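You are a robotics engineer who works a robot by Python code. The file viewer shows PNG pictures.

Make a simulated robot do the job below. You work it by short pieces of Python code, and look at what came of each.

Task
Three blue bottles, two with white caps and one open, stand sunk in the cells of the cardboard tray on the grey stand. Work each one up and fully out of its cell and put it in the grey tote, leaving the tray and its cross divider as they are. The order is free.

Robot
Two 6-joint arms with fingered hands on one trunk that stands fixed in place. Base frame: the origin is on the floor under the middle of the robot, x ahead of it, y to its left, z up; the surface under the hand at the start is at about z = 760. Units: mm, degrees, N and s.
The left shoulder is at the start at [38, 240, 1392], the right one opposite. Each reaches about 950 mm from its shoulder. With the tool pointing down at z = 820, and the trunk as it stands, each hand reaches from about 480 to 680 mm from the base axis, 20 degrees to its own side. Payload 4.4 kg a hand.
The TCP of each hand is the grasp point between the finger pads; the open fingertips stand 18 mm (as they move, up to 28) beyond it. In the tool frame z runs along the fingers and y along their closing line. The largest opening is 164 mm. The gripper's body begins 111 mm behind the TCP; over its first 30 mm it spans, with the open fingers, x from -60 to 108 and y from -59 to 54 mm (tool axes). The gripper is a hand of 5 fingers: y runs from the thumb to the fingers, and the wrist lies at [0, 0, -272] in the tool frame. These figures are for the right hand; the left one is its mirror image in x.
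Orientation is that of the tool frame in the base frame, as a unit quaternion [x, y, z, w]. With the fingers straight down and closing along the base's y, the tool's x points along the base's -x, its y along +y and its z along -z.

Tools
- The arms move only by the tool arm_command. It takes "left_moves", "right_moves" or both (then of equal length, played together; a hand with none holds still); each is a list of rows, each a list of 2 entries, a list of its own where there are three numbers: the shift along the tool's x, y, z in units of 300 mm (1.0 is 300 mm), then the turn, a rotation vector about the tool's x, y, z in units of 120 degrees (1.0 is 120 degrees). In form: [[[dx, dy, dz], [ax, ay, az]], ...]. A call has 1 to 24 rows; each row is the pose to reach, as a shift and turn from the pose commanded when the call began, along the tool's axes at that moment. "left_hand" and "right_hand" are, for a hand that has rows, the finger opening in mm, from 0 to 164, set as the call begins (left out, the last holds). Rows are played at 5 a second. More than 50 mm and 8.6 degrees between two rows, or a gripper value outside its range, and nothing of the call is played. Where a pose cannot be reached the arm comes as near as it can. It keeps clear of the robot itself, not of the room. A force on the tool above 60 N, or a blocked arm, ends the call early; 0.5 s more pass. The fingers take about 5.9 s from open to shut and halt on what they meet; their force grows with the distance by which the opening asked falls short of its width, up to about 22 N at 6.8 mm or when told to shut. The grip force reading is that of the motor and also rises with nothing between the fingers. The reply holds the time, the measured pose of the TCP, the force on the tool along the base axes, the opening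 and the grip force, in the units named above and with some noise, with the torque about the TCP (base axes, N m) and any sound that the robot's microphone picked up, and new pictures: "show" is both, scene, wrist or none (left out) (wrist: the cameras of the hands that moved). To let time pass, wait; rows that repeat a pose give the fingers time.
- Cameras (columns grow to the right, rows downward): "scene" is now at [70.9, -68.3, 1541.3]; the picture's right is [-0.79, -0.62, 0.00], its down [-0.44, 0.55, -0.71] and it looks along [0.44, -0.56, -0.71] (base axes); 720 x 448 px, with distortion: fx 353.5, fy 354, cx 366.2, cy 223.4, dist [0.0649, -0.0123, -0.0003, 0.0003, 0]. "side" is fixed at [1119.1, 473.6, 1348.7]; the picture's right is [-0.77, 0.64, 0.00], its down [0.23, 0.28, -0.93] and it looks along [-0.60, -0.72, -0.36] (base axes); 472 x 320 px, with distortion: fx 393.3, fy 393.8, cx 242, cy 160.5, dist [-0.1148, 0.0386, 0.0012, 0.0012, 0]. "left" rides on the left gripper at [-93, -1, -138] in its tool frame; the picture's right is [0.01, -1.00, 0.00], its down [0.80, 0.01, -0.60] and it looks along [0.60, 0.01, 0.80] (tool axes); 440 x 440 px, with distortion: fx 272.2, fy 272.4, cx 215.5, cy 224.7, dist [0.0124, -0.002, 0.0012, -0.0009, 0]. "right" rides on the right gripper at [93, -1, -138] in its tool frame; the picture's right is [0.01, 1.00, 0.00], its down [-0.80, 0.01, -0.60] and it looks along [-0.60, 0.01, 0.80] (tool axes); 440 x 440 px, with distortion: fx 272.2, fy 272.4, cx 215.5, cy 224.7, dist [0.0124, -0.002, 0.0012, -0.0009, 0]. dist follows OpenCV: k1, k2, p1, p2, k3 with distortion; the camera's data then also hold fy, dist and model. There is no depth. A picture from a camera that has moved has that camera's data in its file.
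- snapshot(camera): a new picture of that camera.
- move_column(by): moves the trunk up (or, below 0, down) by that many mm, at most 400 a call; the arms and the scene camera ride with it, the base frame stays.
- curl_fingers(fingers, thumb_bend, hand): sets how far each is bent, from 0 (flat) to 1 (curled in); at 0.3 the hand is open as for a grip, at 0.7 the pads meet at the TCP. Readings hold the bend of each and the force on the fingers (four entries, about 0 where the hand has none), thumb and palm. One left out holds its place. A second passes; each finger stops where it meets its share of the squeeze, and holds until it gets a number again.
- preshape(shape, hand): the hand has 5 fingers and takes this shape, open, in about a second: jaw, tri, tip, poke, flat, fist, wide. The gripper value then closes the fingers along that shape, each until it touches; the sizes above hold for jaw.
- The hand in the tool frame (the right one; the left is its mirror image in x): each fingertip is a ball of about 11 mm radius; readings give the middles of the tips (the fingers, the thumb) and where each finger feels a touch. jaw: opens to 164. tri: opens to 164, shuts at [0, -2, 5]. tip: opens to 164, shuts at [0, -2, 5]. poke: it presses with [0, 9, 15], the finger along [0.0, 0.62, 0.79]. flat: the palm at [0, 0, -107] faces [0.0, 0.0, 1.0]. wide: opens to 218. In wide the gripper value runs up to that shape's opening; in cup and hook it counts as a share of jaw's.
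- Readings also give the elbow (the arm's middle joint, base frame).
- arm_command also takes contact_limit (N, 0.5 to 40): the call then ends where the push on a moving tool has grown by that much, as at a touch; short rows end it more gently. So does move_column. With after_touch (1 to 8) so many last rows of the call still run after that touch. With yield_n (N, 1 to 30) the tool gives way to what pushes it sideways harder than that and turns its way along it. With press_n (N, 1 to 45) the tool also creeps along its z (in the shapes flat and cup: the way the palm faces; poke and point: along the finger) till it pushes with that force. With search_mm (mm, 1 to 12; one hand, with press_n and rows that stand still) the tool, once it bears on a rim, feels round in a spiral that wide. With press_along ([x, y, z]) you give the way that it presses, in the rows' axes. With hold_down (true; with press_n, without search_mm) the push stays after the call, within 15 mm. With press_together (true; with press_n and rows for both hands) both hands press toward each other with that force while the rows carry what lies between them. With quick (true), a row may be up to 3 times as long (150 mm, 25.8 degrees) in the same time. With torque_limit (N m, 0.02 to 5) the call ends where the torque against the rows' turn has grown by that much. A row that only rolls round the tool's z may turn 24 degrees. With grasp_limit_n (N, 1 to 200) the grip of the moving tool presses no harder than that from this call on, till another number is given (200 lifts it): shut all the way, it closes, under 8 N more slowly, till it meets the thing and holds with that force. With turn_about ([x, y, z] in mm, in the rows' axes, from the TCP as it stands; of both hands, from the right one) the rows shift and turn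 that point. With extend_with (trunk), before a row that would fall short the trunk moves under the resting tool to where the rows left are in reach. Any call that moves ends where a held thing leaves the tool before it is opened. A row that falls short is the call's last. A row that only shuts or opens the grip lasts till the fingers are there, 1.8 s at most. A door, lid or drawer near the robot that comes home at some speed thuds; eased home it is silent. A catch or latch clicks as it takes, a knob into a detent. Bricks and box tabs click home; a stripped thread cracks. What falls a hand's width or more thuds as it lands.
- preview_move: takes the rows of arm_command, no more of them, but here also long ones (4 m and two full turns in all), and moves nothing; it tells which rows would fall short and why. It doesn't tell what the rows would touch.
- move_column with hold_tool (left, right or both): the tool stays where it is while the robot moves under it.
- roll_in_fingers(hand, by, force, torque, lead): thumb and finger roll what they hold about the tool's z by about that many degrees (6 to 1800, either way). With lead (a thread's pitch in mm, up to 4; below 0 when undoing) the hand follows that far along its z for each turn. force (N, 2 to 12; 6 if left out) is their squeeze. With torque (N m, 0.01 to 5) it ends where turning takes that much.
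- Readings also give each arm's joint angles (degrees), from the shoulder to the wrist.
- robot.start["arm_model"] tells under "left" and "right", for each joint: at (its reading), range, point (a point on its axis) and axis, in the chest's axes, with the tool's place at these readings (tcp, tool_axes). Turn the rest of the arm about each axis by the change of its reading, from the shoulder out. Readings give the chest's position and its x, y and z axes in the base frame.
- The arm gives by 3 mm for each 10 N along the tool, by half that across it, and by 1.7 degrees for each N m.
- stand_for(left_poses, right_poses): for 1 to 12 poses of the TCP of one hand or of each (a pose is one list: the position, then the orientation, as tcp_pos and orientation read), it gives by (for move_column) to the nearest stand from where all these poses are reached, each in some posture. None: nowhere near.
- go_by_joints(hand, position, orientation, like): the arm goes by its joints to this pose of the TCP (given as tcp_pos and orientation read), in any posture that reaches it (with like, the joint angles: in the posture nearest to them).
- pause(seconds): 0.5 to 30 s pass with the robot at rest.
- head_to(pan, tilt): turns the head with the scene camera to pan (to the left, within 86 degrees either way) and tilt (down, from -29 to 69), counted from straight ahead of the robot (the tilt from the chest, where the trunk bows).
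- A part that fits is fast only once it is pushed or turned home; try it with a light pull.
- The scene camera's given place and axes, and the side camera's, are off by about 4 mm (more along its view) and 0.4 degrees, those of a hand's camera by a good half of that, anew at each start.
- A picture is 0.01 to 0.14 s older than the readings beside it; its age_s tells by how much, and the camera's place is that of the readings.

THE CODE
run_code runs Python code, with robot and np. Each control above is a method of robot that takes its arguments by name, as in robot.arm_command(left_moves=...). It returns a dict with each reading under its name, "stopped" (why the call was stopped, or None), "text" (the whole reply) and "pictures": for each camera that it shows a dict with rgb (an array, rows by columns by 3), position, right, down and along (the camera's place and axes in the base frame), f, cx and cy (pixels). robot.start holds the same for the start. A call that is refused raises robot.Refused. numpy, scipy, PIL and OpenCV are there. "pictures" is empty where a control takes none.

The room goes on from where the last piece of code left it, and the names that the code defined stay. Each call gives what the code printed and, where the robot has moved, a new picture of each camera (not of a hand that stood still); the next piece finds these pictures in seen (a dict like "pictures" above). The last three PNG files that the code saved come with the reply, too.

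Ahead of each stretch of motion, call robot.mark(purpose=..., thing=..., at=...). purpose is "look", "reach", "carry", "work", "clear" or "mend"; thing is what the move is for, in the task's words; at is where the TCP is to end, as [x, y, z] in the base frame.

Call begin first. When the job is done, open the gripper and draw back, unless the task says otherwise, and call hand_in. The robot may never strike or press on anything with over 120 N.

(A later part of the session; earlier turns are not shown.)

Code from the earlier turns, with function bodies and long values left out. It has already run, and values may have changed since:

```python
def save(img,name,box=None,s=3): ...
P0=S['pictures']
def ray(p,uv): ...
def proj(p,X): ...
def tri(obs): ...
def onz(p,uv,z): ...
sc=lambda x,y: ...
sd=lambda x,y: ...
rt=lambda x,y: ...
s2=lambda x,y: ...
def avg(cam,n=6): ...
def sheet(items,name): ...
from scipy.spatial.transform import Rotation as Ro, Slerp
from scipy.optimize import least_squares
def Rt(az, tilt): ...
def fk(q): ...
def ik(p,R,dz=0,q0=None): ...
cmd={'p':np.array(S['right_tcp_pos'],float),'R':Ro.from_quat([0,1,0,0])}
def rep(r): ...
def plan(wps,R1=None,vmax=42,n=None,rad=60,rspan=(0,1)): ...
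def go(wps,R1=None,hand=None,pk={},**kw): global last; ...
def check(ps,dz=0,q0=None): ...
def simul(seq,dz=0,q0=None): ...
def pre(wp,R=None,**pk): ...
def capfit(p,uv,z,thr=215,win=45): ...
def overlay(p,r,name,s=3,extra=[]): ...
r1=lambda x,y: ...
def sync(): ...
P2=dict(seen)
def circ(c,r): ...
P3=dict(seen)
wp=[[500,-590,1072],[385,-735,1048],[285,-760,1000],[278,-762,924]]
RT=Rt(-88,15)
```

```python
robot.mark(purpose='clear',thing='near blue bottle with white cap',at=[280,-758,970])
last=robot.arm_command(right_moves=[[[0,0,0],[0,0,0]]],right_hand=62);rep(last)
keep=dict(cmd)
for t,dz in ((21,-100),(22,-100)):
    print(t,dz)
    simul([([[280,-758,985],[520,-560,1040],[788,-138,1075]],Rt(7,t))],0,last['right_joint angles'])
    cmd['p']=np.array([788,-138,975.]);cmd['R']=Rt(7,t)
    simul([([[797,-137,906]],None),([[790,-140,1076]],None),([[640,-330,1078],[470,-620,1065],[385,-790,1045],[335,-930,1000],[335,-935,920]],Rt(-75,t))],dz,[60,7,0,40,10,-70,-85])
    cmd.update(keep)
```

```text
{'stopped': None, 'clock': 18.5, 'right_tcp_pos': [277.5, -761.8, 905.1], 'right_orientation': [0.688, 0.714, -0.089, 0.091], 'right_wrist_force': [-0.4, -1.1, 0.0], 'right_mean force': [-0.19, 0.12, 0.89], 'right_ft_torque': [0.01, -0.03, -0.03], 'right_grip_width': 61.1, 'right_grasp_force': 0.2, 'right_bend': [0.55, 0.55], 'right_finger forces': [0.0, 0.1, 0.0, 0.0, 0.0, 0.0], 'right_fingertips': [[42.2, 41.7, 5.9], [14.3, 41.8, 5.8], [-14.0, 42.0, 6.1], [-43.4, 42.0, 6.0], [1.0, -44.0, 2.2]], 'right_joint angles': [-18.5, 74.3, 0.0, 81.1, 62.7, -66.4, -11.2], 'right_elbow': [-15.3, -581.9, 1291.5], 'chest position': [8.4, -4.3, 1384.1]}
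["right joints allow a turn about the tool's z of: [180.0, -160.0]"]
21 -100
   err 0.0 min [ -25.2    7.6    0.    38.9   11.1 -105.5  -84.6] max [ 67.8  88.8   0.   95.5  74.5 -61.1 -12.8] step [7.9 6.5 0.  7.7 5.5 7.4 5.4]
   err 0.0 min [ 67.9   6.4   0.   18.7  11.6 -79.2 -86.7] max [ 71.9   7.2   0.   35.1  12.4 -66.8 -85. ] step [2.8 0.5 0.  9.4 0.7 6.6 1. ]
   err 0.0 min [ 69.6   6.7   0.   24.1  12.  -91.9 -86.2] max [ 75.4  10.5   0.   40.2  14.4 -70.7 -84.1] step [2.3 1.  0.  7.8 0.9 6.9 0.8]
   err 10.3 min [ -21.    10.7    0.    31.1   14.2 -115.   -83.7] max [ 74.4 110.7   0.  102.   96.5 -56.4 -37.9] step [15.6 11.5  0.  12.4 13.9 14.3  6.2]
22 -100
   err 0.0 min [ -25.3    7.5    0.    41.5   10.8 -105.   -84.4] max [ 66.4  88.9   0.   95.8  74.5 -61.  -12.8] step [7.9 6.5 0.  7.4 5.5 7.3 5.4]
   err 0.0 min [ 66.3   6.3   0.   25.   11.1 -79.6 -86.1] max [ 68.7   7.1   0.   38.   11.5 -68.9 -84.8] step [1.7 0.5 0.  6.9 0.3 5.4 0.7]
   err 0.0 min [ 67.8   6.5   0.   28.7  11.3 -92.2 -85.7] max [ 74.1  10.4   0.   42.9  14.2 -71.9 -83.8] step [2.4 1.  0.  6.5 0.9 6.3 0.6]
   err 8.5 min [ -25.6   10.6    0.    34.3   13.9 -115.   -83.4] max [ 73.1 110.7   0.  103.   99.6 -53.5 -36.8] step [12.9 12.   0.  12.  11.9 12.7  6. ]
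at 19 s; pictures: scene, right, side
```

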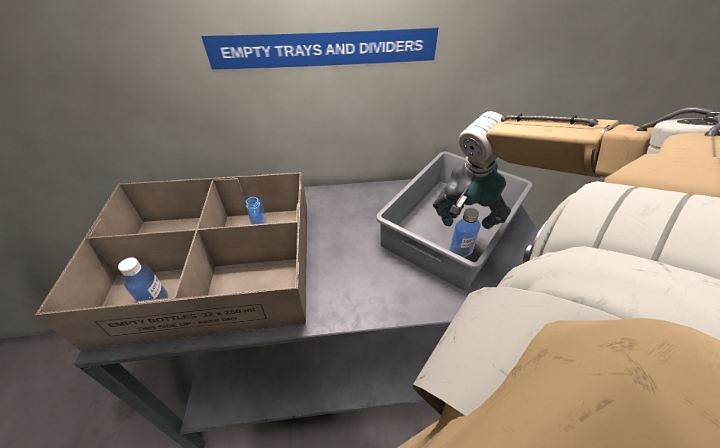

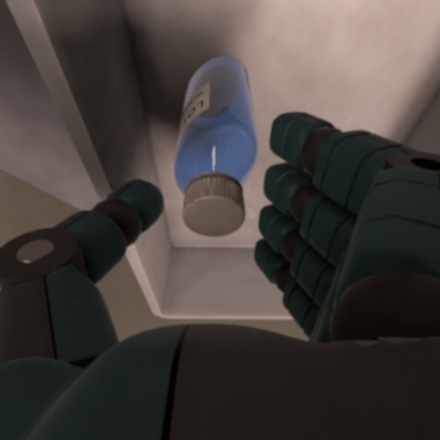

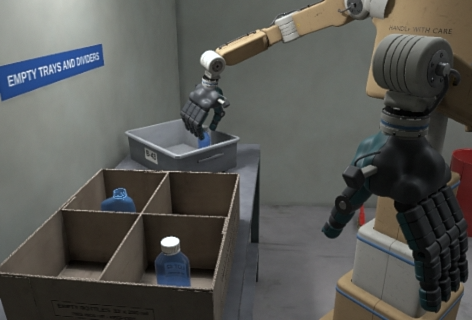

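```python
RA=Rt(7,22)
keep=dict(cmd);cmd['p']=np.array([790,-140,1076.]);cmd['R']=RA
simul([([[700,-400,1078],[540,-700,1060],[400,-880,1040],[340,-930,1000],[340,-932,920]],Rt(-75,22))],-100,[60,7,0,40,10,-70,-85]);cmd.update(keep)
wp=[[280,-760,1000],[560,-500,1040],[790,-139,1075]];pk=dict(rad=45,rspan=(.07,1))
rows,ps=plan(wp,RA,**pk);print(np.linalg.norm(np.diff([p for p,R in ps],axis=0),axis=1).max(),[p for p,R in ps[:6]])
if pre(wp,RA,**pk):
    robot.mark(purpose='reach',thing='second blue bottle with white cap',at=[797,-137,906])
    go(wp,RA,pk=pk)
    if not last['stopped']:
        last=robot.move_column(by=-100);rep(last)
```

```text
err 0.0 min [  12.5   10.7    0.    34.8   14.2 -106.8  -83.6] max [ 73.4  82.9   0.   79.5  66.  -67.6 -56. ] step [4.5 6.  0.  6.6 4.5 3.9 3.1]
47.69946930884419 [array([ 277.2, -761.3,  909.7]), array([ 277.7, -761.1,  923.3]), array([ 278.3, -760.8,  945.8]), array([ 281.8, -758. ,  976.9]), array([ 303.8, -737.9, 1002.4]), array([ 338.4, -705.8, 1008.3])]
every row is in reach
right fingertips at the last pose, as now bent (base frame): [[749.0, -103.0, 1050.0], [776.0, -100.0, 1061.0], [802.0, -96.0, 1072.0], [828.0, -93.0, 1082.0], [798.0, -183.0, 1070.0]]
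{'stopped': None, 'clock': 23.8, 'right_tcp_pos': [793.1, -137.2, 1075.1], 'right_orientation': [-0.057, 0.98, 0.009, 0.19], 'right_wrist_force': [0.0, 0.3, -0.2], 'right_ft_torque': [0.01, -0.03, 0.05], 'right_grip_width': 61.8, 'right_grasp_force': 0.1, 'right_bend': [0.55, 0.55], 'right_finger forces': [0.0, 0.0, 0.0, 0.0, 0.0, 0.1], 'right_fingertips': [[42.2, 41.7, 5.9], [14.3, 41.8, 5.8], [-14.0, 42.0, 6.1], [-43.4, 42.0, 6.0], [0.4, -45.0, 2.8]], 'right_joint angles': [64.7, 7.4, 0.0, 46.2, 10.6, -85.8, -83.8], 'right_elbow': [366.5, -216.4, 1262.4], 'chest position': [13.2, 1.0, 1382.3]}
["right joints allow a turn about the tool's z of: [250.0, -80.0]"]
cmd [ 790. -139. 1075.] rot err [-0.2  0.  -0.4]
{'stopped': None, 'clock': 25.5, 'right_tcp_pos': [791.5, -138.1, 974.1], 'right_orientation': [-0.058, 0.98, 0.01, 0.19], 'right_wrist_force': [-0.2, 0.0, 0.0], 'right_ft_torque': [0.0, -0.01, -0.01], 'right_grip_width': 61.8, 'right_grasp_force': 0.1, 'right_bend': [0.55, 0.55], 'right_finger forces': [0.0, 0.0, 0.0, 0.1, 0.0, 0.1], 'right_fingertips': [[42.2, 41.7, 5.9], [14.3, 41.8, 5.8], [-14.0, 42.0, 6.1], [-43.4, 42.0, 6.0], [0.4, -45.0, 2.8]], 'right_joint angles': [64.5, 7.4, 0.0, 47.7, 10.6, -86.5, -83.6], 'right_elbow': [368.9, -213.6, 1157.1], 'chest position': [13.5, 0.8, 1282.3]}
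at 26 s; pictures: scene, right, left, side
```

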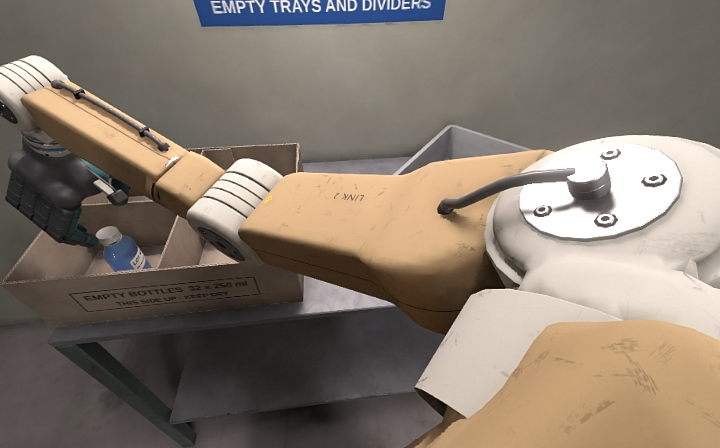

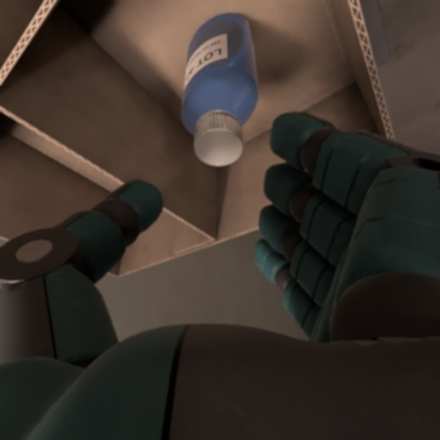

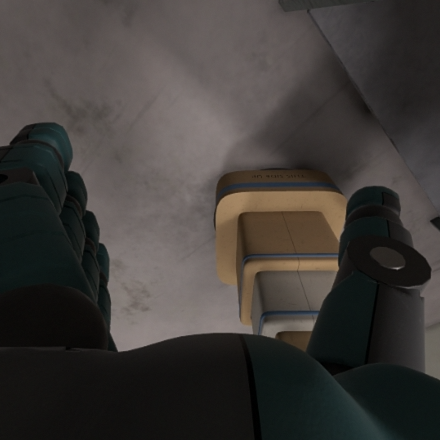

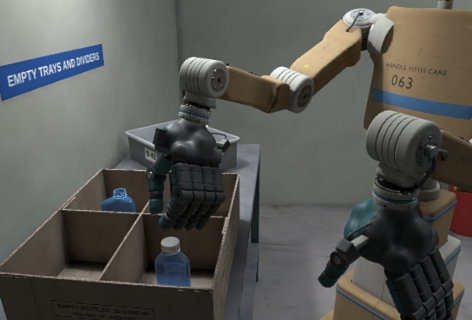

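```python
P5=dict(seen);sync();print(cmd['p'])
p=P5['right']
for z in (906,910,914):
    print(z,onz(p,(218.3,148),z),np.linalg.norm(onz(p,(193.5,148),z)-onz(p,(243.3,148),z)))
u3=capfit(P0['side'],(170,241),910,200,16)
print(tri([(p,(218.3,148)),(P0['side'],u3)]))
X=onz(p,(218.3,148),910)
overlay(p,last,'a.png',extra=[circ(X,19),circ(X-[0,0,19],19)])
```

```text
[ 791.5 -138.1  974.3]
906 [ 804.1 -135.4  906. ] 38.905182466724455
910 [ 800.4 -135.8  910. ] 37.94277844775786
914 [ 796.7 -136.3  914. ] 36.980374428791286
cap [ 797.8 -143.4  910. ] diam [34.3 36. ]
(array([ 799.5, -137.2,  912.8]), [1.6, 1.6])
at 26 s; pictures: a.png
```

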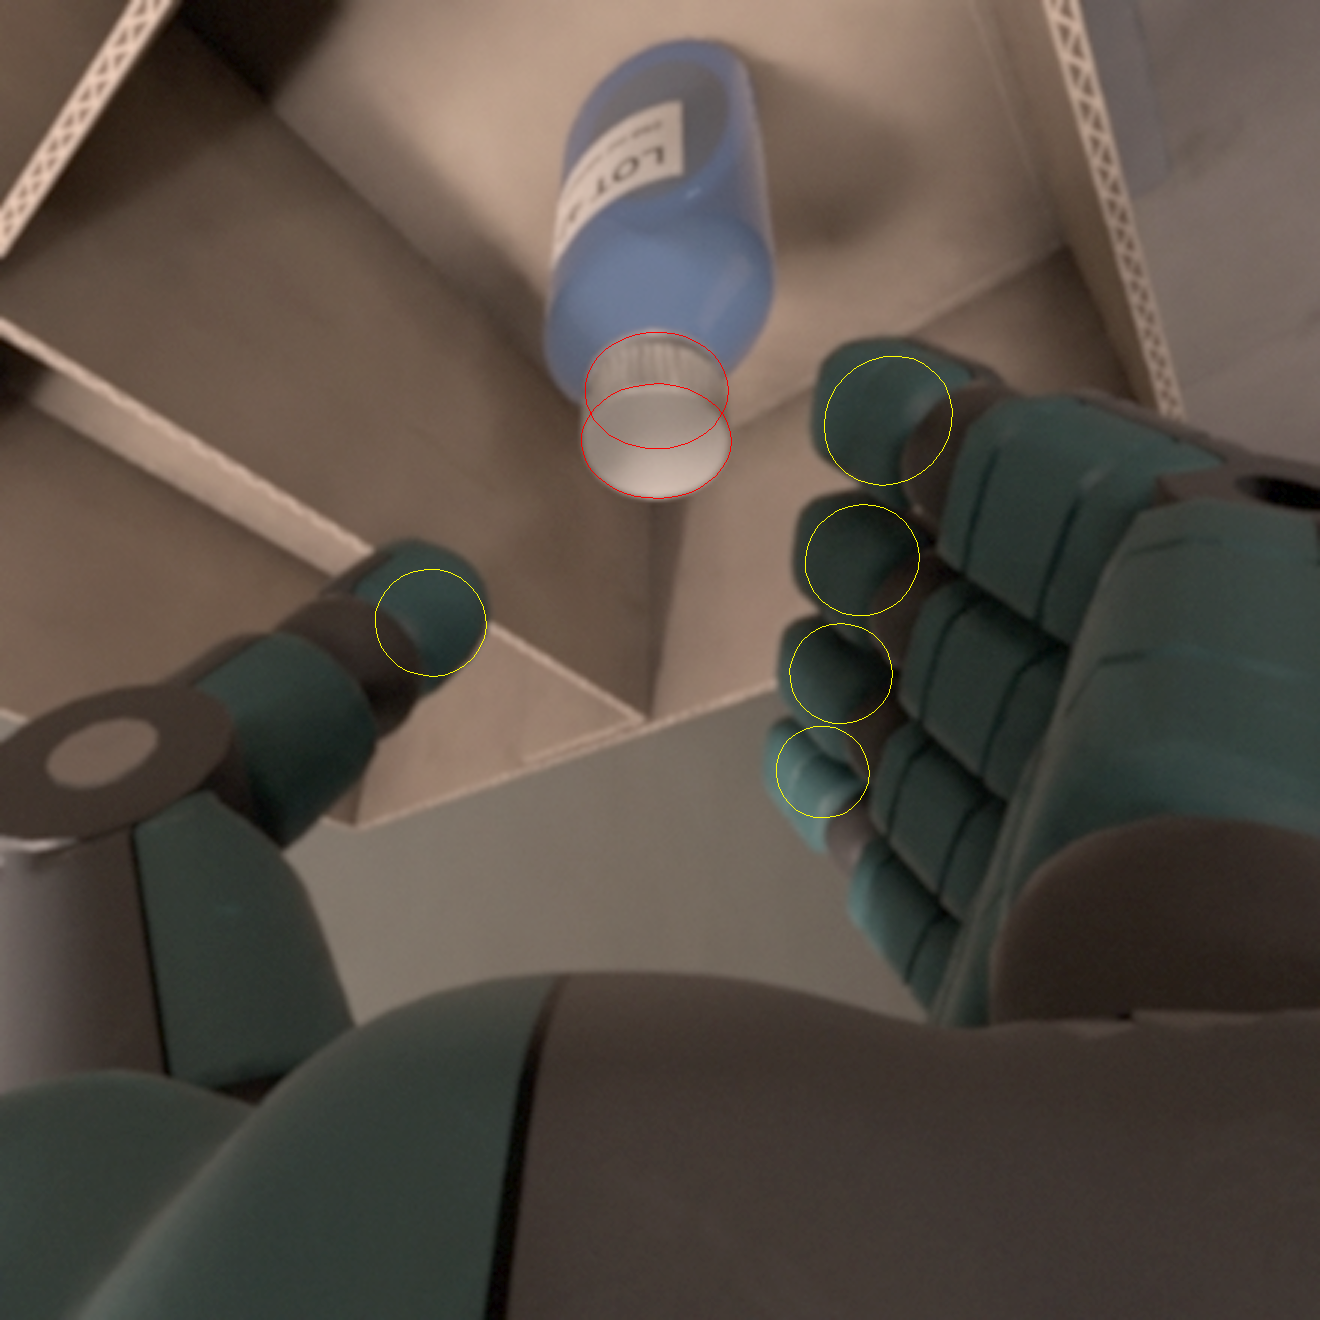

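```python
if pre([[799,-135.7,905]]): go([[799,-135.7,905]],pk=dict(n=4))
```

```text
every row is in reach
right fingertips at the last pose, as now bent (base frame): [[757.0, -101.0, 881.0], [783.0, -97.0, 892.0], [809.0, -94.0, 902.0], [836.0, -91.0, 913.0], [805.0, -182.0, 900.0]]
{'stopped': None, 'clock': 26.8, 'right_tcp_pos': [801.5, -135.5, 903.2], 'right_orientation': [-0.058, 0.98, 0.009, 0.188], 'right_wrist_force': [0.0, -0.5, 0.2], 'right_ft_torque': [-0.01, -0.01, 0.03], 'right_grip_width': 61.8, 'right_grasp_force': 0.1, 'right_bend': [0.55, 0.55], 'right_finger forces': [0.0, 0.0, 0.0, 0.0, 0.1, 0.0], 'right_fingertips': [[42.2, 41.7, 5.9], [14.3, 41.8, 5.8], [-14.0, 42.0, 6.1], [-43.4, 42.0, 6.0], [0.4, -45.0, 2.8]], 'right_joint angles': [65.2, 5.9, 0.0, 34.2, 9.9, -73.8, -84.6], 'right_elbow': [368.0, -208.3, 1160.5], 'chest position': [13.6, 1.1, 1284.2]}
["right joints allow a turn about the tool's z of: [250.0, -80.0]"]
cmd [ 799.  -135.7  905. ] rot err [-0.3  0.3 -0.3]
at 27 s; pictures: scene, right, side
```

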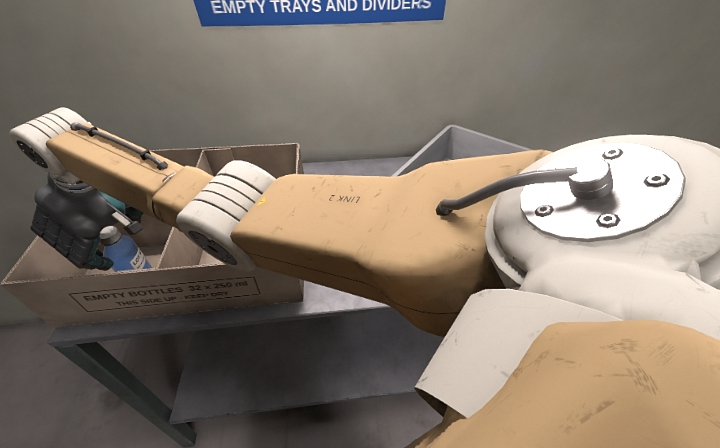

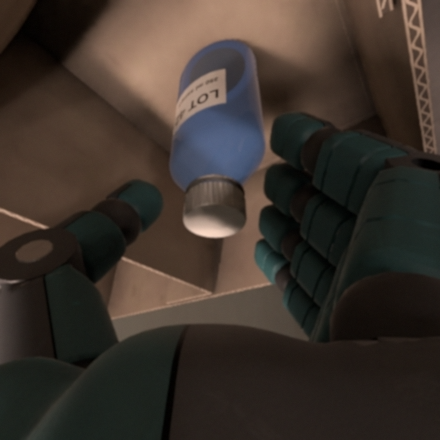

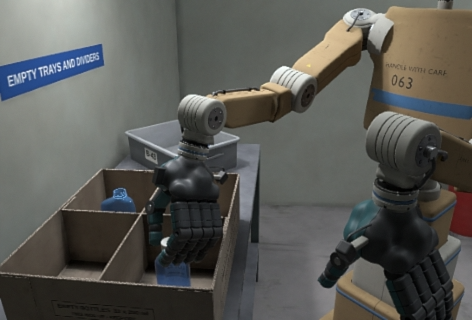

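```python
P6=dict(seen);sync()
X,e=tri([(P5['right'],(218.3,148)),(P6['right'],(214,221))]);print(X,e,cmd['p'])
go([cmd['p']+[-1,0,0.5]],hand=20,pk=dict(n=8),grasp_limit_n=15)
f=last['right_finger forces'];zA=last['right_tcp_pos'][2]
if f[1]>2 and f[2]>2 and f[4]>6 and 26<last['right_grip_width']<36:
    robot.mark(purpose='carry',thing='second blue bottle with white cap',at=[340,-935,904])
    go([[792,-140,1076]],pk=dict(n=8))
```

```text
[ 800.4 -135.8  910. ] [0.1, 0.1] [ 801.  -134.9  902.9]
{'stopped': None, 'clock': 29.8, 'right_tcp_pos': [797.9, -136.8, 904.8], 'right_orientation': [-0.057, 0.98, 0.01, 0.189], 'right_wrist_force': [-0.5, 0.4, 2.2], 'right_ft_torque': [0.07, -0.01, 0.02], 'right_grip_width': 29.9, 'right_grasp_force': 15.1, 'right_bend': [0.63, 0.63], 'right_finger forces': [0.1, 9.2, 0.7, 0.1, 11.0, 0.0], 'right_fingertips': [[43.7, 24.8, 5.9], [13.7, 24.5, 6.3], [-14.0, 24.7, 5.8], [-43.0, 25.4, 6.9], [-0.3, -28.4, 2.3]], 'right_touch': [None, [12.9, 17.4, 11.6], [-9.3, 17.4, 4.1], None, [1.5, -16.0, 3.6]], 'right_joint angles': [64.2, 6.0, 0.0, 36.3, 9.9, -74.9, -84.6], 'right_elbow': [370.7, -207.1, 1155.7], 'chest position': [13.1, 1.1, 1284.2]}
["right joints allow a turn about the tool's z of: [250.0, -80.0]"]
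cmd [ 800.  -134.9  903.4] rot err [-0.1  0.2 -0.4]
at 30 s; pictures: scene, right, side
```

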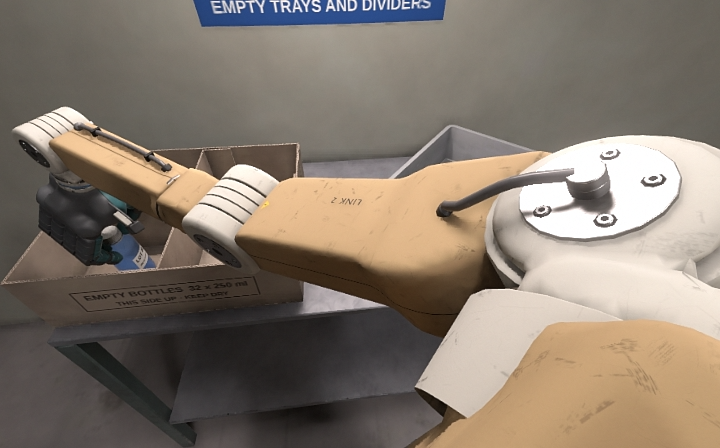

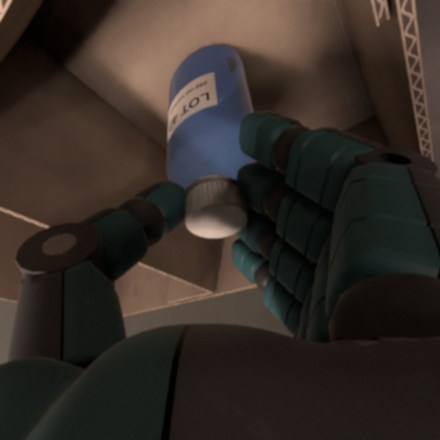

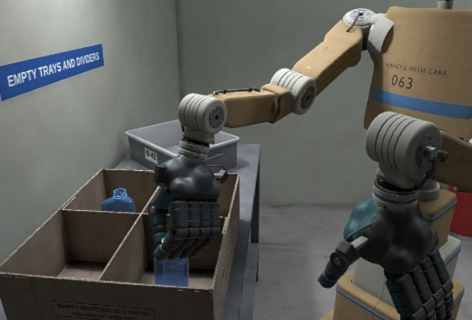

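```python
P7=dict(seen)
robot.mark(purpose='carry',thing='second blue bottle with white cap',at=[340,-935,904])
go([[792,-140,1076]],pk=dict(n=11))
```

```text
{'stopped': None, 'clock': 33.0, 'right_tcp_pos': [790.0, -143.3, 1075.5], 'right_orientation': [-0.058, 0.98, 0.01, 0.189], 'right_wrist_force': [0.6, 0.1, -0.1], 'right_ft_torque': [-0.04, 0.01, 0.01], 'right_grip_width': 28.4, 'right_grasp_force': 15.1, 'right_bend': [0.63, 0.63], 'right_finger forces': [0.1, 11.0, 1.9, 0.1, 13.3, 0.0], 'right_fingertips': [[42.8, 24.7, 7.5], [13.9, 25.9, 7.5], [-14.4, 24.5, 7.1], [-42.6, 25.1, 7.0], [-0.3, -28.4, 2.3]], 'right_touch': [None, [12.3, 17.3, 8.2], [-8.6, 17.3, 4.3], None, [-0.7, -15.8, 3.0]], 'right_joint angles': [71.5, 10.7, 0.0, 51.2, 13.7, -96.9, -82.7], 'right_elbow': [386.9, -222.9, 1202.0], 'chest position': [13.6, 0.8, 1284.2]}
["right joints allow a turn about the tool's z of: [250.0, -80.0]"]
cmd [ 792. -140. 1076.] rot err [-0.2  0.2 -0.3]
at 33 s; pictures: scene, right, side
```

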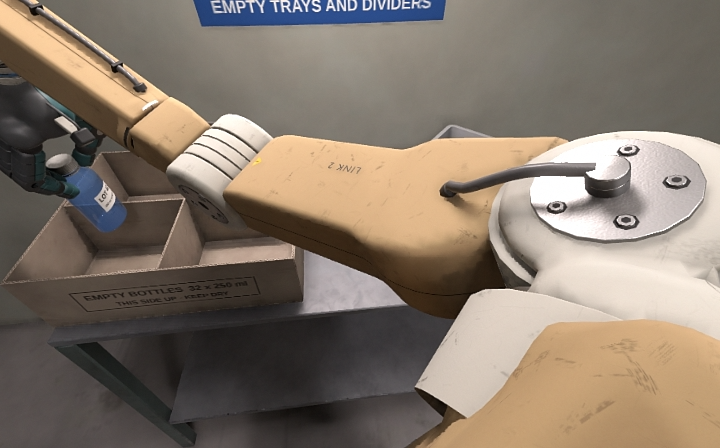

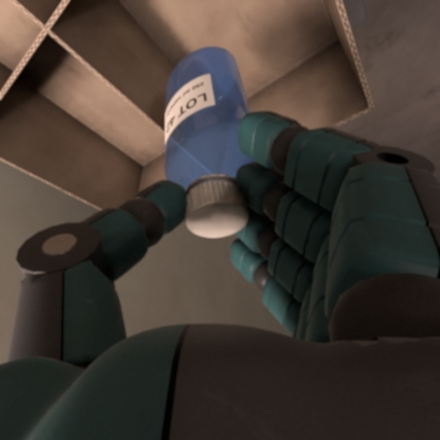

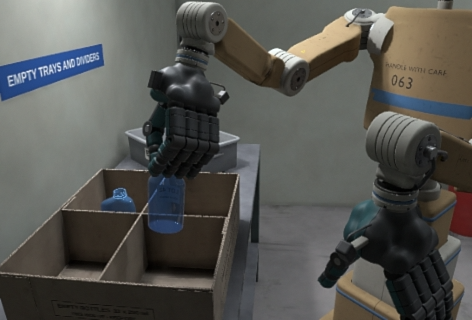

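```python
P8=dict(seen)
g=lambda p:(255*(np.asarray(p['rgb'])/255.)**.7)
sheet([(g(P5['right']),(160,0,280,220),4),(g(P6['right']),(160,25,280,245),4),(g(P8['right']),(160,25,280,245),4)],'a.png')
sheet([(g(P8['side']),(130,160,210,245),7),(g(P8['scene']),(30,140,140,245),6)],'b.png')
```

```text
at 33 s; pictures: a.png, b.png
```

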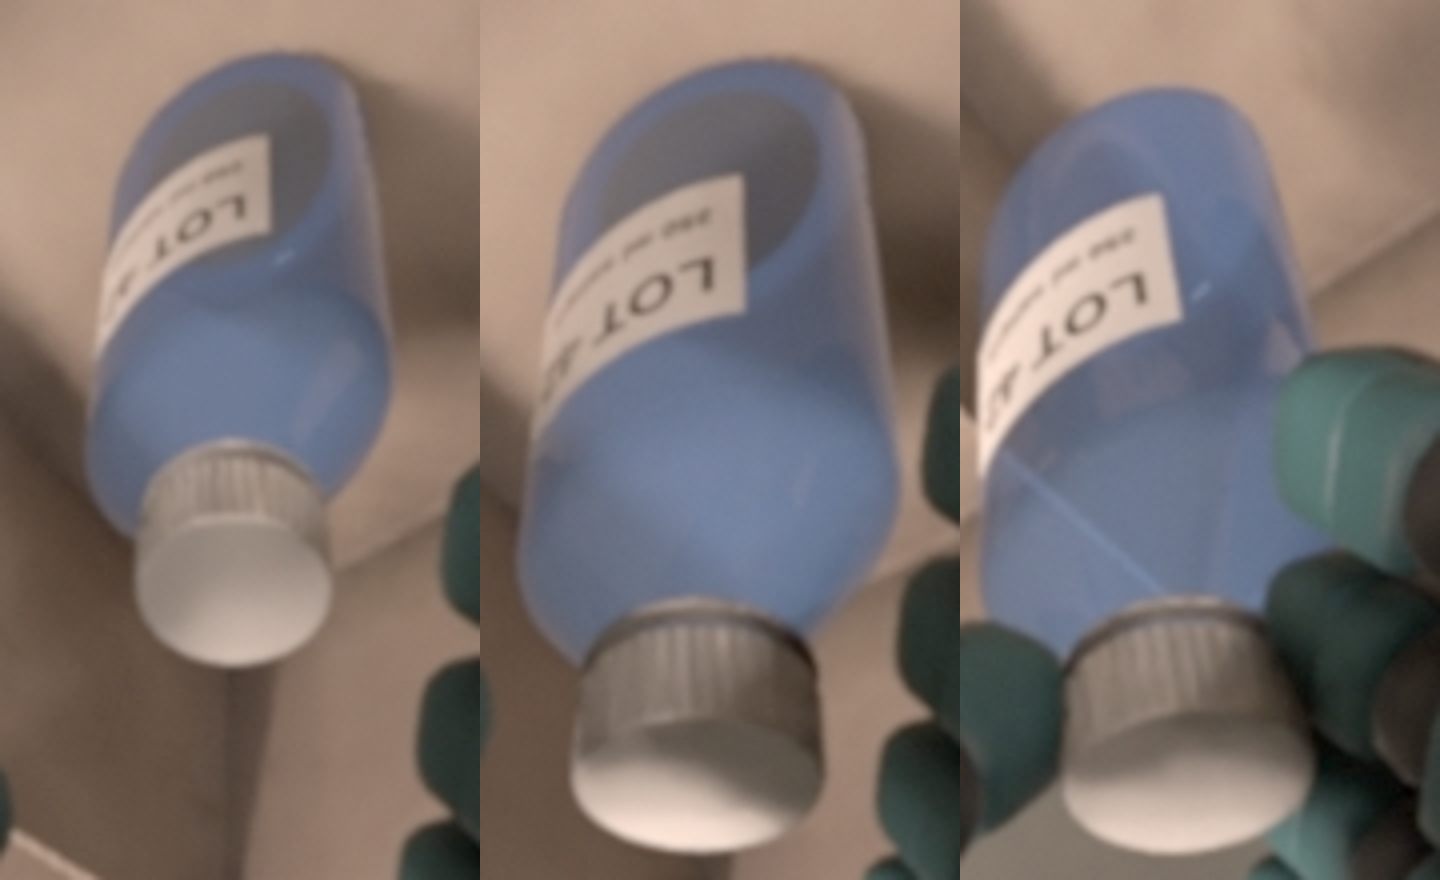

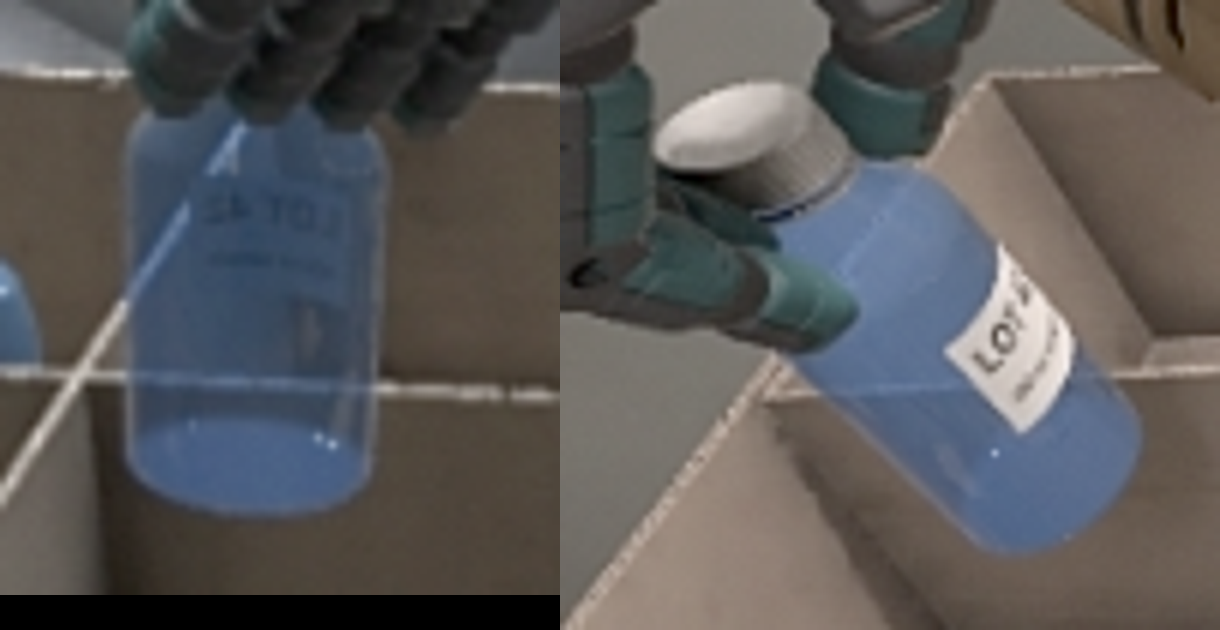

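```python
a5=lambda x,y:(160+(x+.5)/4-.5,(y+.5)/4-.5)
a6=lambda x,y:(160+(x-480+.5)/4-.5,25+(y+.5)/4-.5)
a8=lambda x,y:(160+(x-960+.5)/4-.5,25+(y+.5)/4-.5)
F=[((268,134),(742,173),(1162,192)),((271,234),(746,313),(1183,321)),((233,598),(698,788),(1188,784)),((192,226),(656,294),(1087,318)),((285,51),(770,58),(1168,87))]
Xs=np.array([tri([(P5['right'],a5(*a)),(P6['right'],a6(*b))])[0] for a,b,c in F]);print(Xs)
U=np.array([a8(*c) for a,b,c in F]);c0=Xs[2]
d0=P8['right']['position']-P7['right']['position']
def f(x): return np.r_[(proj(P8['right'],Ro.from_rotvec(x[:3]).apply(Xs-c0)+c0+d0+x[3:])-U).ravel(),x[3:]*.3,x[2]*10]
s=least_squares(f,np.zeros(6));print(np.degrees(s.x[:3]),s.x[3:],s.fun)
up=Ro.from_rotvec(s.x[:3]).apply([0,0,1]);print(up*100)
foot,e=tri([(P8['side'],(130+250.5/7-.5,160+466.5/7-.5)),(P8['scene'],(30+(1062-560)/6-.4,140+480/6-.4))]);print(foot,e,(c0+d0+s.x[3:]-foot)/1.46)
upT=Ro.from_quat(last['right_orientation']).inv().apply(up)
def upright(R,upT):
    w=R.apply(upT);ax=np.cross(w,[0,0,1]);return Ro.from_rotvec(ax/np.linalg.norm(ax)*np.arccos(w[2]))*R
RT=upright(Rt(-75,22),upT)
sync()
wp=[[700,-400,1080],[540,-700,1062],[400,-880,1045],[335,-932,1000],[335,-935,920]]
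simul([(wp,RT)],-100,last['right_joint angles'])
rows,ps=plan(wp,RT,rspan=(0,.85));print(np.linalg.norm(np.diff([p for p,R in ps],axis=0),axis=1).max());pre(wp,RT,rspan=(0,.85))
```

```text
[[ 770.8 -132.7  798.5]
 [ 771.5 -132.4  837.7]
 [ 802.2 -135.7  909.3]
 [ 778.9 -147.4  824.6]
 [ 771.5 -127.1  754.5]]
[-5.8 -2.7  2.3] [-1.2  1.1  0.2] [-0.3  0.4 -0.2  0.5  0.1 -0.1  0.1 -0.7  0.3 -0.2 -0.4  0.3  0.1  0.4]
[-4.9 10.  99.4]
[ 793.2 -163.9  932.8] [1.4, 1.4] [ -0.5  15.2 101.3]
   err 0.0 min [  11.2   11.     0.    29.6   14.3 -105.9  -83.7] max [ 73.1  84.6   0.   79.6  74.7 -65.6 -56.6] step [4.6 6.2 0.  7.1 5.  4.1 3.3]
53.68515640314286
every row is in reach
right fingertips at the last pose, as now bent (base frame): [[350.0, -890.0, 905.0], [356.0, -917.0, 915.0], [362.0, -943.0, 925.0], [368.0, -969.0, 934.0], [307.0, -942.0, 919.0]]
at 33 s; pictures: scene, side
```

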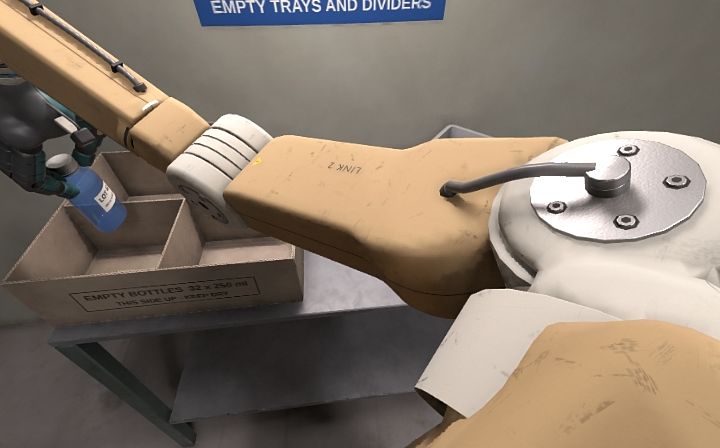

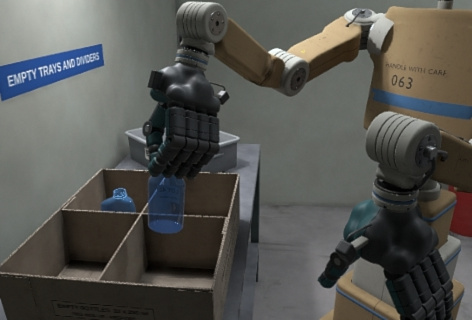

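```python
wp=[[695,-400,1080],[535,-700,1062],[400,-870,1045],[345,-925,1005]]
rows,ps=plan(wp,RT,rspan=(0,.95));print(np.linalg.norm(np.diff([p for p,R in ps],axis=0),axis=1).max())
robot.mark(purpose='carry',thing='second blue bottle with white cap',at=[332,-938,904])
go(wp,RT,pk=dict(rspan=(0,.95)))
if not last['stopped']:
    sync();go([[332,-938,920]],pk=dict(n=5))
```

```text
48.98072568745652
{'stopped': None, 'clock': 38.1, 'right_tcp_pos': [344.7, -926.7, 1006.7], 'right_orientation': [0.606, 0.776, -0.063, 0.165], 'right_wrist_force': [-0.5, 0.0, -0.7], 'right_ft_torque': [-0.02, -0.02, -0.02], 'right_grip_width': 28.2, 'right_grasp_force': 14.7, 'right_bend': [0.64, 0.63], 'right_finger forces': [0.1, 10.6, 1.5, 0.0, 12.5, 0.0], 'right_fingertips': [[43.1, 23.4, 6.1], [14.3, 24.3, 6.4], [-13.2, 23.7, 6.2], [-43.0, 24.0, 6.2], [0.6, -27.7, 3.0]], 'right_touch': [None, [11.4, 17.1, 7.6], [-9.3, 15.5, 3.4], None, [0.7, -17.2, 3.1]], 'right_joint angles': [7.0, 86.0, 0.0, 44.4, 77.3, -71.4, -56.4], 'right_elbow': [69.9, -593.7, 1264.4], 'chest position': [10.7, -5.3, 1283.2]}
["right joints allow a turn about the tool's z of: [230.0, -110.0]"]
cmd [ 345. -925. 1005.] rot err [0.2 0.1 0.2]
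{'stopped': None, 'clock': 39.6, 'right_tcp_pos': [331.9, -938.0, 920.6], 'right_orientation': [0.606, 0.775, -0.065, 0.165], 'right_wrist_force': [0.3, -0.5, -0.3], 'right_ft_torque': [-0.03, 0.02, -0.01], 'right_grip_width': 28.2, 'right_grasp_force': 15.0, 'right_bend': [0.64, 0.63], 'right_finger forces': [0.0, 10.5, 1.6, 0.0, 12.4, 0.0], 'right_fingertips': [[43.1, 23.4, 6.1], [14.3, 24.3, 6.4], [-13.2, 23.7, 6.2], [-43.0, 24.0, 6.2], [0.6, -27.7, 3.0]], 'right_touch': [None, [11.5, 16.9, 7.7], [-9.1, 15.7, 4.0], None, [1.6, -17.0, 2.7]], 'right_joint angles': [11.1, 77.2, 0.0, 34.8, 71.3, -65.0, -63.2], 'right_elbow': [89.3, -583.5, 1213.6], 'chest position': [10.7, -5.2, 1283.2]}
["right joints allow a turn about the tool's z of: [230.0, -100.0]"]
cmd [ 332. -938.  920.] rot err [-0.   0.2  0.1]
at 40 s; pictures: scene, right, side
```

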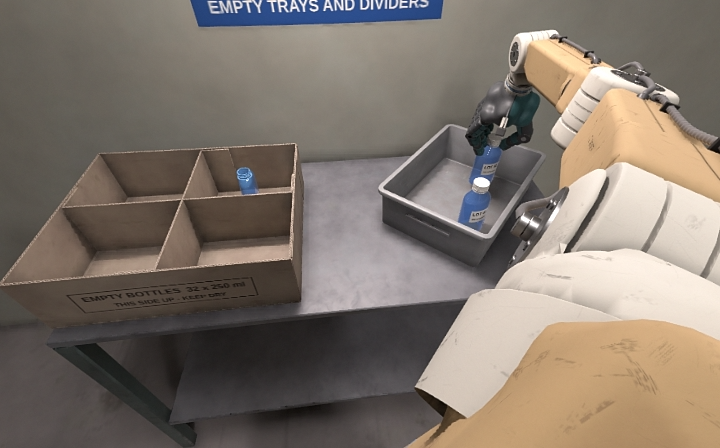

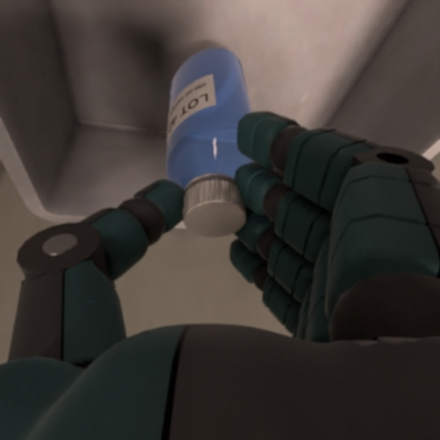

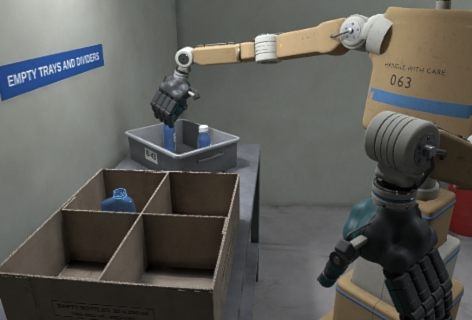

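```python
P9=dict(seen)
Rf=Slerp([0,1],Ro.concatenate([RT,Rt(-75,22)]))(.2)
go([[332,-938,898]],Rf,pk=dict(n=10),contact_limit=2.5)
if last['stopped'] and last['right_tcp_pos'][2]<908:
    robot.mark(purpose='clear',thing='second blue bottle with white cap',at=[334,-932,985])
    last=robot.arm_command(right_moves=[[[0,0,0],[0,0,0]]],right_hand=66);rep(last)
```

```text
{'stopped': "stopped in row 9 (right hand): the force on the tool changed by as much as was asked; the commanded pose now lies on the row's line, as far along as the tool got", 'clock': 41.9, 'right_tcp_pos': [333.0, -939.5, 902.8], 'right_orientation': [0.604, 0.776, -0.074, 0.165], 'right_wrist_force': [-0.7, 0.0, 1.6], 'right_ft_torque': [0.01, 0.0, -0.03], 'right_grip_width': 28.3, 'right_grasp_force': 15.0, 'right_bend': [0.64, 0.63], 'right_finger forces': [0.0, 10.9, 1.9, 0.0, 12.6, 0.1], 'right_fingertips': [[43.1, 23.4, 6.1], [14.3, 24.3, 6.4], [-13.2, 23.7, 6.2], [-43.0, 24.0, 6.2], [0.6, -27.7, 3.0]], 'right_touch': [None, [12.6, 17.1, 7.6], [-9.0, 15.8, 4.2], None, [1.4, -17.4, 2.9]], 'right_joint angles': [12.4, 75.3, 0.0, 33.6, 68.3, -63.8, -63.4], 'right_elbow': [96.7, -581.3, 1207.2], 'chest position': [10.8, -5.1, 1283.2]}
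["right joints allow a turn about the tool's z of: [230.0, -100.0]", "stopped in row 9 (right hand): the force on the tool changed by as much as was asked; the commanded pose now lies on the row's line, as far along as the tool got"]
cmd [ 333.  -939.5  902.8] rot err [0. 0. 0.]
{'stopped': None, 'clock': 44.4, 'right_tcp_pos': [330.4, -936.4, 905.3], 'right_orientation': [0.604, 0.776, -0.075, 0.165], 'right_wrist_force': [0.6, 0.0, 0.4], 'right_mean force': [0.15, 0.0, 0.31], 'right_ft_torque': [0.04, -0.04, 0.04], 'right_grip_width': 65.0, 'right_grasp_force': 0.0, 'right_bend': [0.54, 0.54], 'right_finger forces': [0.1, 0.1, 0.0, 0.0, 0.0, 0.0], 'right_fingertips': [[43.1, 44.0, 7.6], [13.9, 43.7, 8.3], [-14.2, 44.0, 7.8], [-42.9, 43.9, 7.6], [0.0, -47.2, 3.0]], 'right_joint angles': [10.0, 75.9, 0.0, 36.4, 69.4, -63.7, -61.4], 'right_elbow': [90.5, -583.2, 1206.8], 'chest position': [10.5, -5.0, 1283.2]}
["right joints allow a turn about the tool's z of: [230.0, -110.0]"]
at 44 s; pictures: scene, right, side
```

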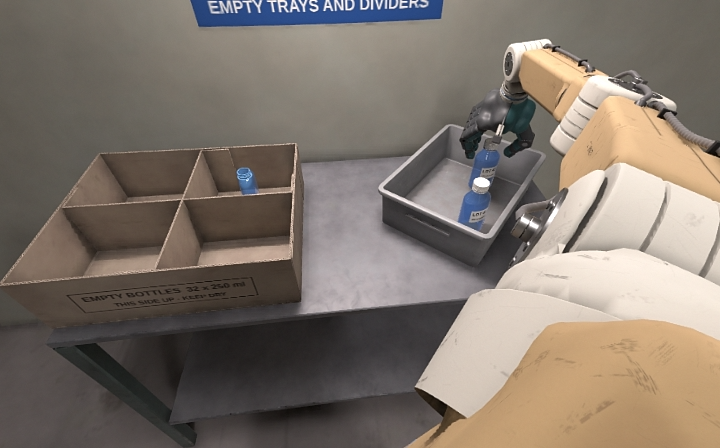

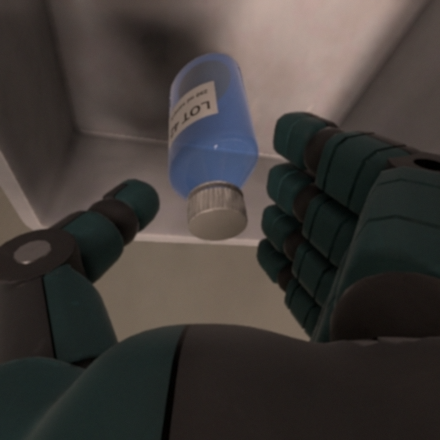

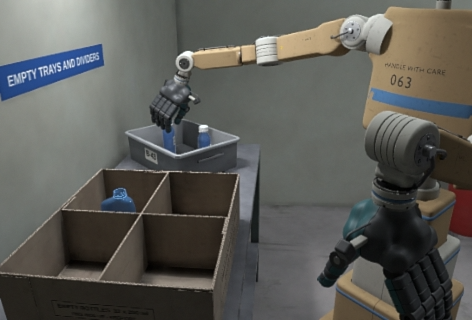

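```python
sa=avg('side');sb=avg('scene')
sheet([(g(sa),(92,180,144,220),12),(g(sb),(226,160,266,200),12)],'a.png')
sheet([(g(P3['right']),(115,125,175,205),10),(g(P0['right']),(205,255,265,335),10)],'b.png')
print(tri([(P3['right'],(135.5,192)),r1(325,640),(P2['right'],(114,304.5)),rt(594,785)]))
for p,uv in [(P3['right'],(135.5,192)),r1(325,640),(P2['right'],(114,304.5)),rt(594,785)]:print(onz(p,uv,899))
```

```text
None
None
(array([ 773.6, -448.1,  897. ]), [4.1, 1.2, 4.3, 1.2])
[ 770.  -450.6  899. ]
[ 772.7 -447.4  899. ]
[ 770.7 -441.4  899. ]
[ 768.7 -448.5  899. ]
at 44 s; pictures: a.png, b.png
```

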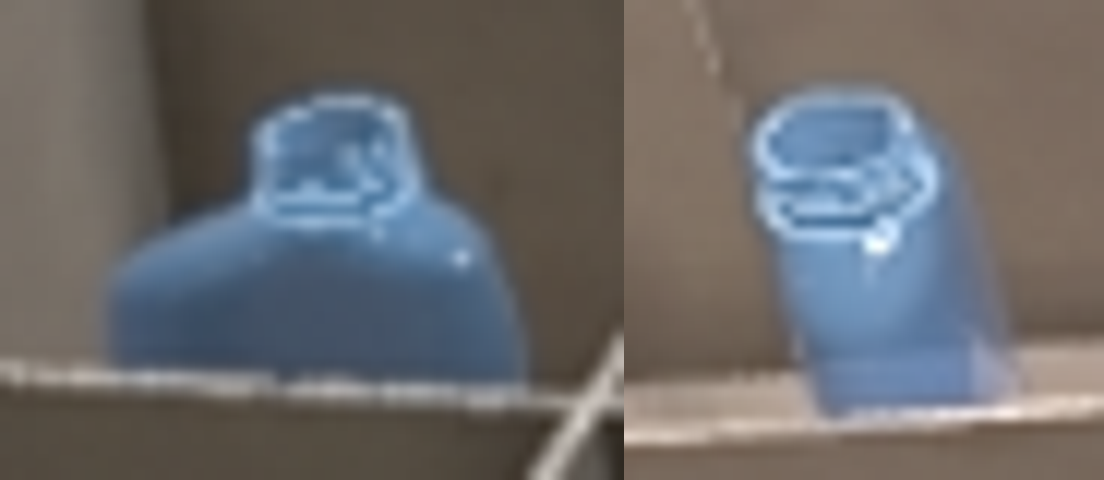

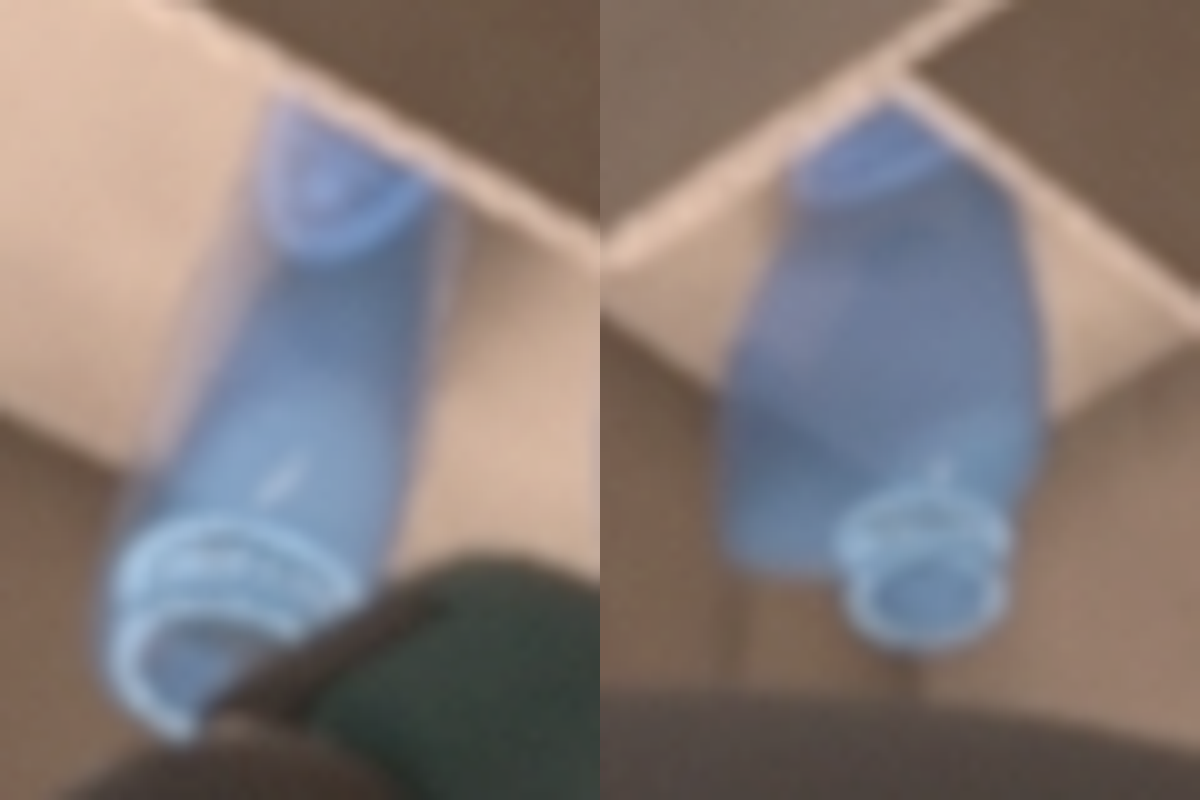

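```python
sync();CP=np.array([12.5,-1.5,1383.5])
for t in (25,27,29):
    print(t,*ik(np.array([773,-450,862.]),Rt(-45,t),-100,[55,20,0,35,0,-65,-45]))
RC=Rt(-45,28)
wp=[[336,-925,1000],[580,-680,1000],[765,-442,968]];pk=dict(rad=45,rspan=(.1,1))
ok=pre(wp+[[773,-450,860]],RC,rad=5,rspan=(.1,.8))
if ok:
    robot.mark(purpose='reach',thing='open blue bottle',at=[773,-450,863])
    go(wp,RC,hand=70,pk=pk)
```

```text
25 [ 66.4  23.1   0.   10.1   3.3 -58.5 -48.6] 2.940412612742484 [ 378.6 -305.  1199.4]
27 [ 63.   22.6   0.   17.    1.6 -61.2 -47. ] 2.610576726013414e-12 [ 370.9 -308.3 1178.3]
29 [ 58.5  22.1   0.   25.9  -0.1 -64.1 -45.6] 4.6379824125604934e-12 [ 359.  -313.4 1151.9]
every row is in reach
right fingertips at the last pose, as now bent (base frame): [[783.0, -396.0, 832.0], [801.0, -415.0, 846.0], [818.0, -432.0, 859.0], [836.0, -450.0, 873.0], [744.0, -486.0, 856.0]]
{'stopped': None, 'clock': 49.3, 'right_tcp_pos': [767.2, -442.1, 966.6], 'right_orientation': [0.374, 0.895, -0.093, 0.224], 'right_wrist_force': [0.1, -0.2, -0.1], 'right_ft_torque': [-0.03, 0.05, -0.02], 'right_grip_width': 68.7, 'right_grasp_force': 0.0, 'right_bend': [0.53, 0.53], 'right_finger forces': [0.0, 0.0, 0.1, 0.0, 0.0, 0.1], 'right_fingertips': [[42.7, 45.7, 5.4], [13.5, 45.9, 5.6], [-14.0, 45.9, 5.7], [-42.9, 45.9, 6.3], [-0.2, -49.5, 2.9]], 'right_joint angles': [56.2, 25.5, 0.0, 50.8, 3.2, -86.5, -47.0], 'right_elbow': [346.3, -340.3, 1144.1], 'chest position': [14.6, -1.6, 1283.3]}
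["right joints allow a turn about the tool's z of: [220.0, -120.0]"]
cmd [ 765. -442.  968.] rot err [-0.  -0.1 -0.3]
at 49 s; pictures: scene, right, side
```

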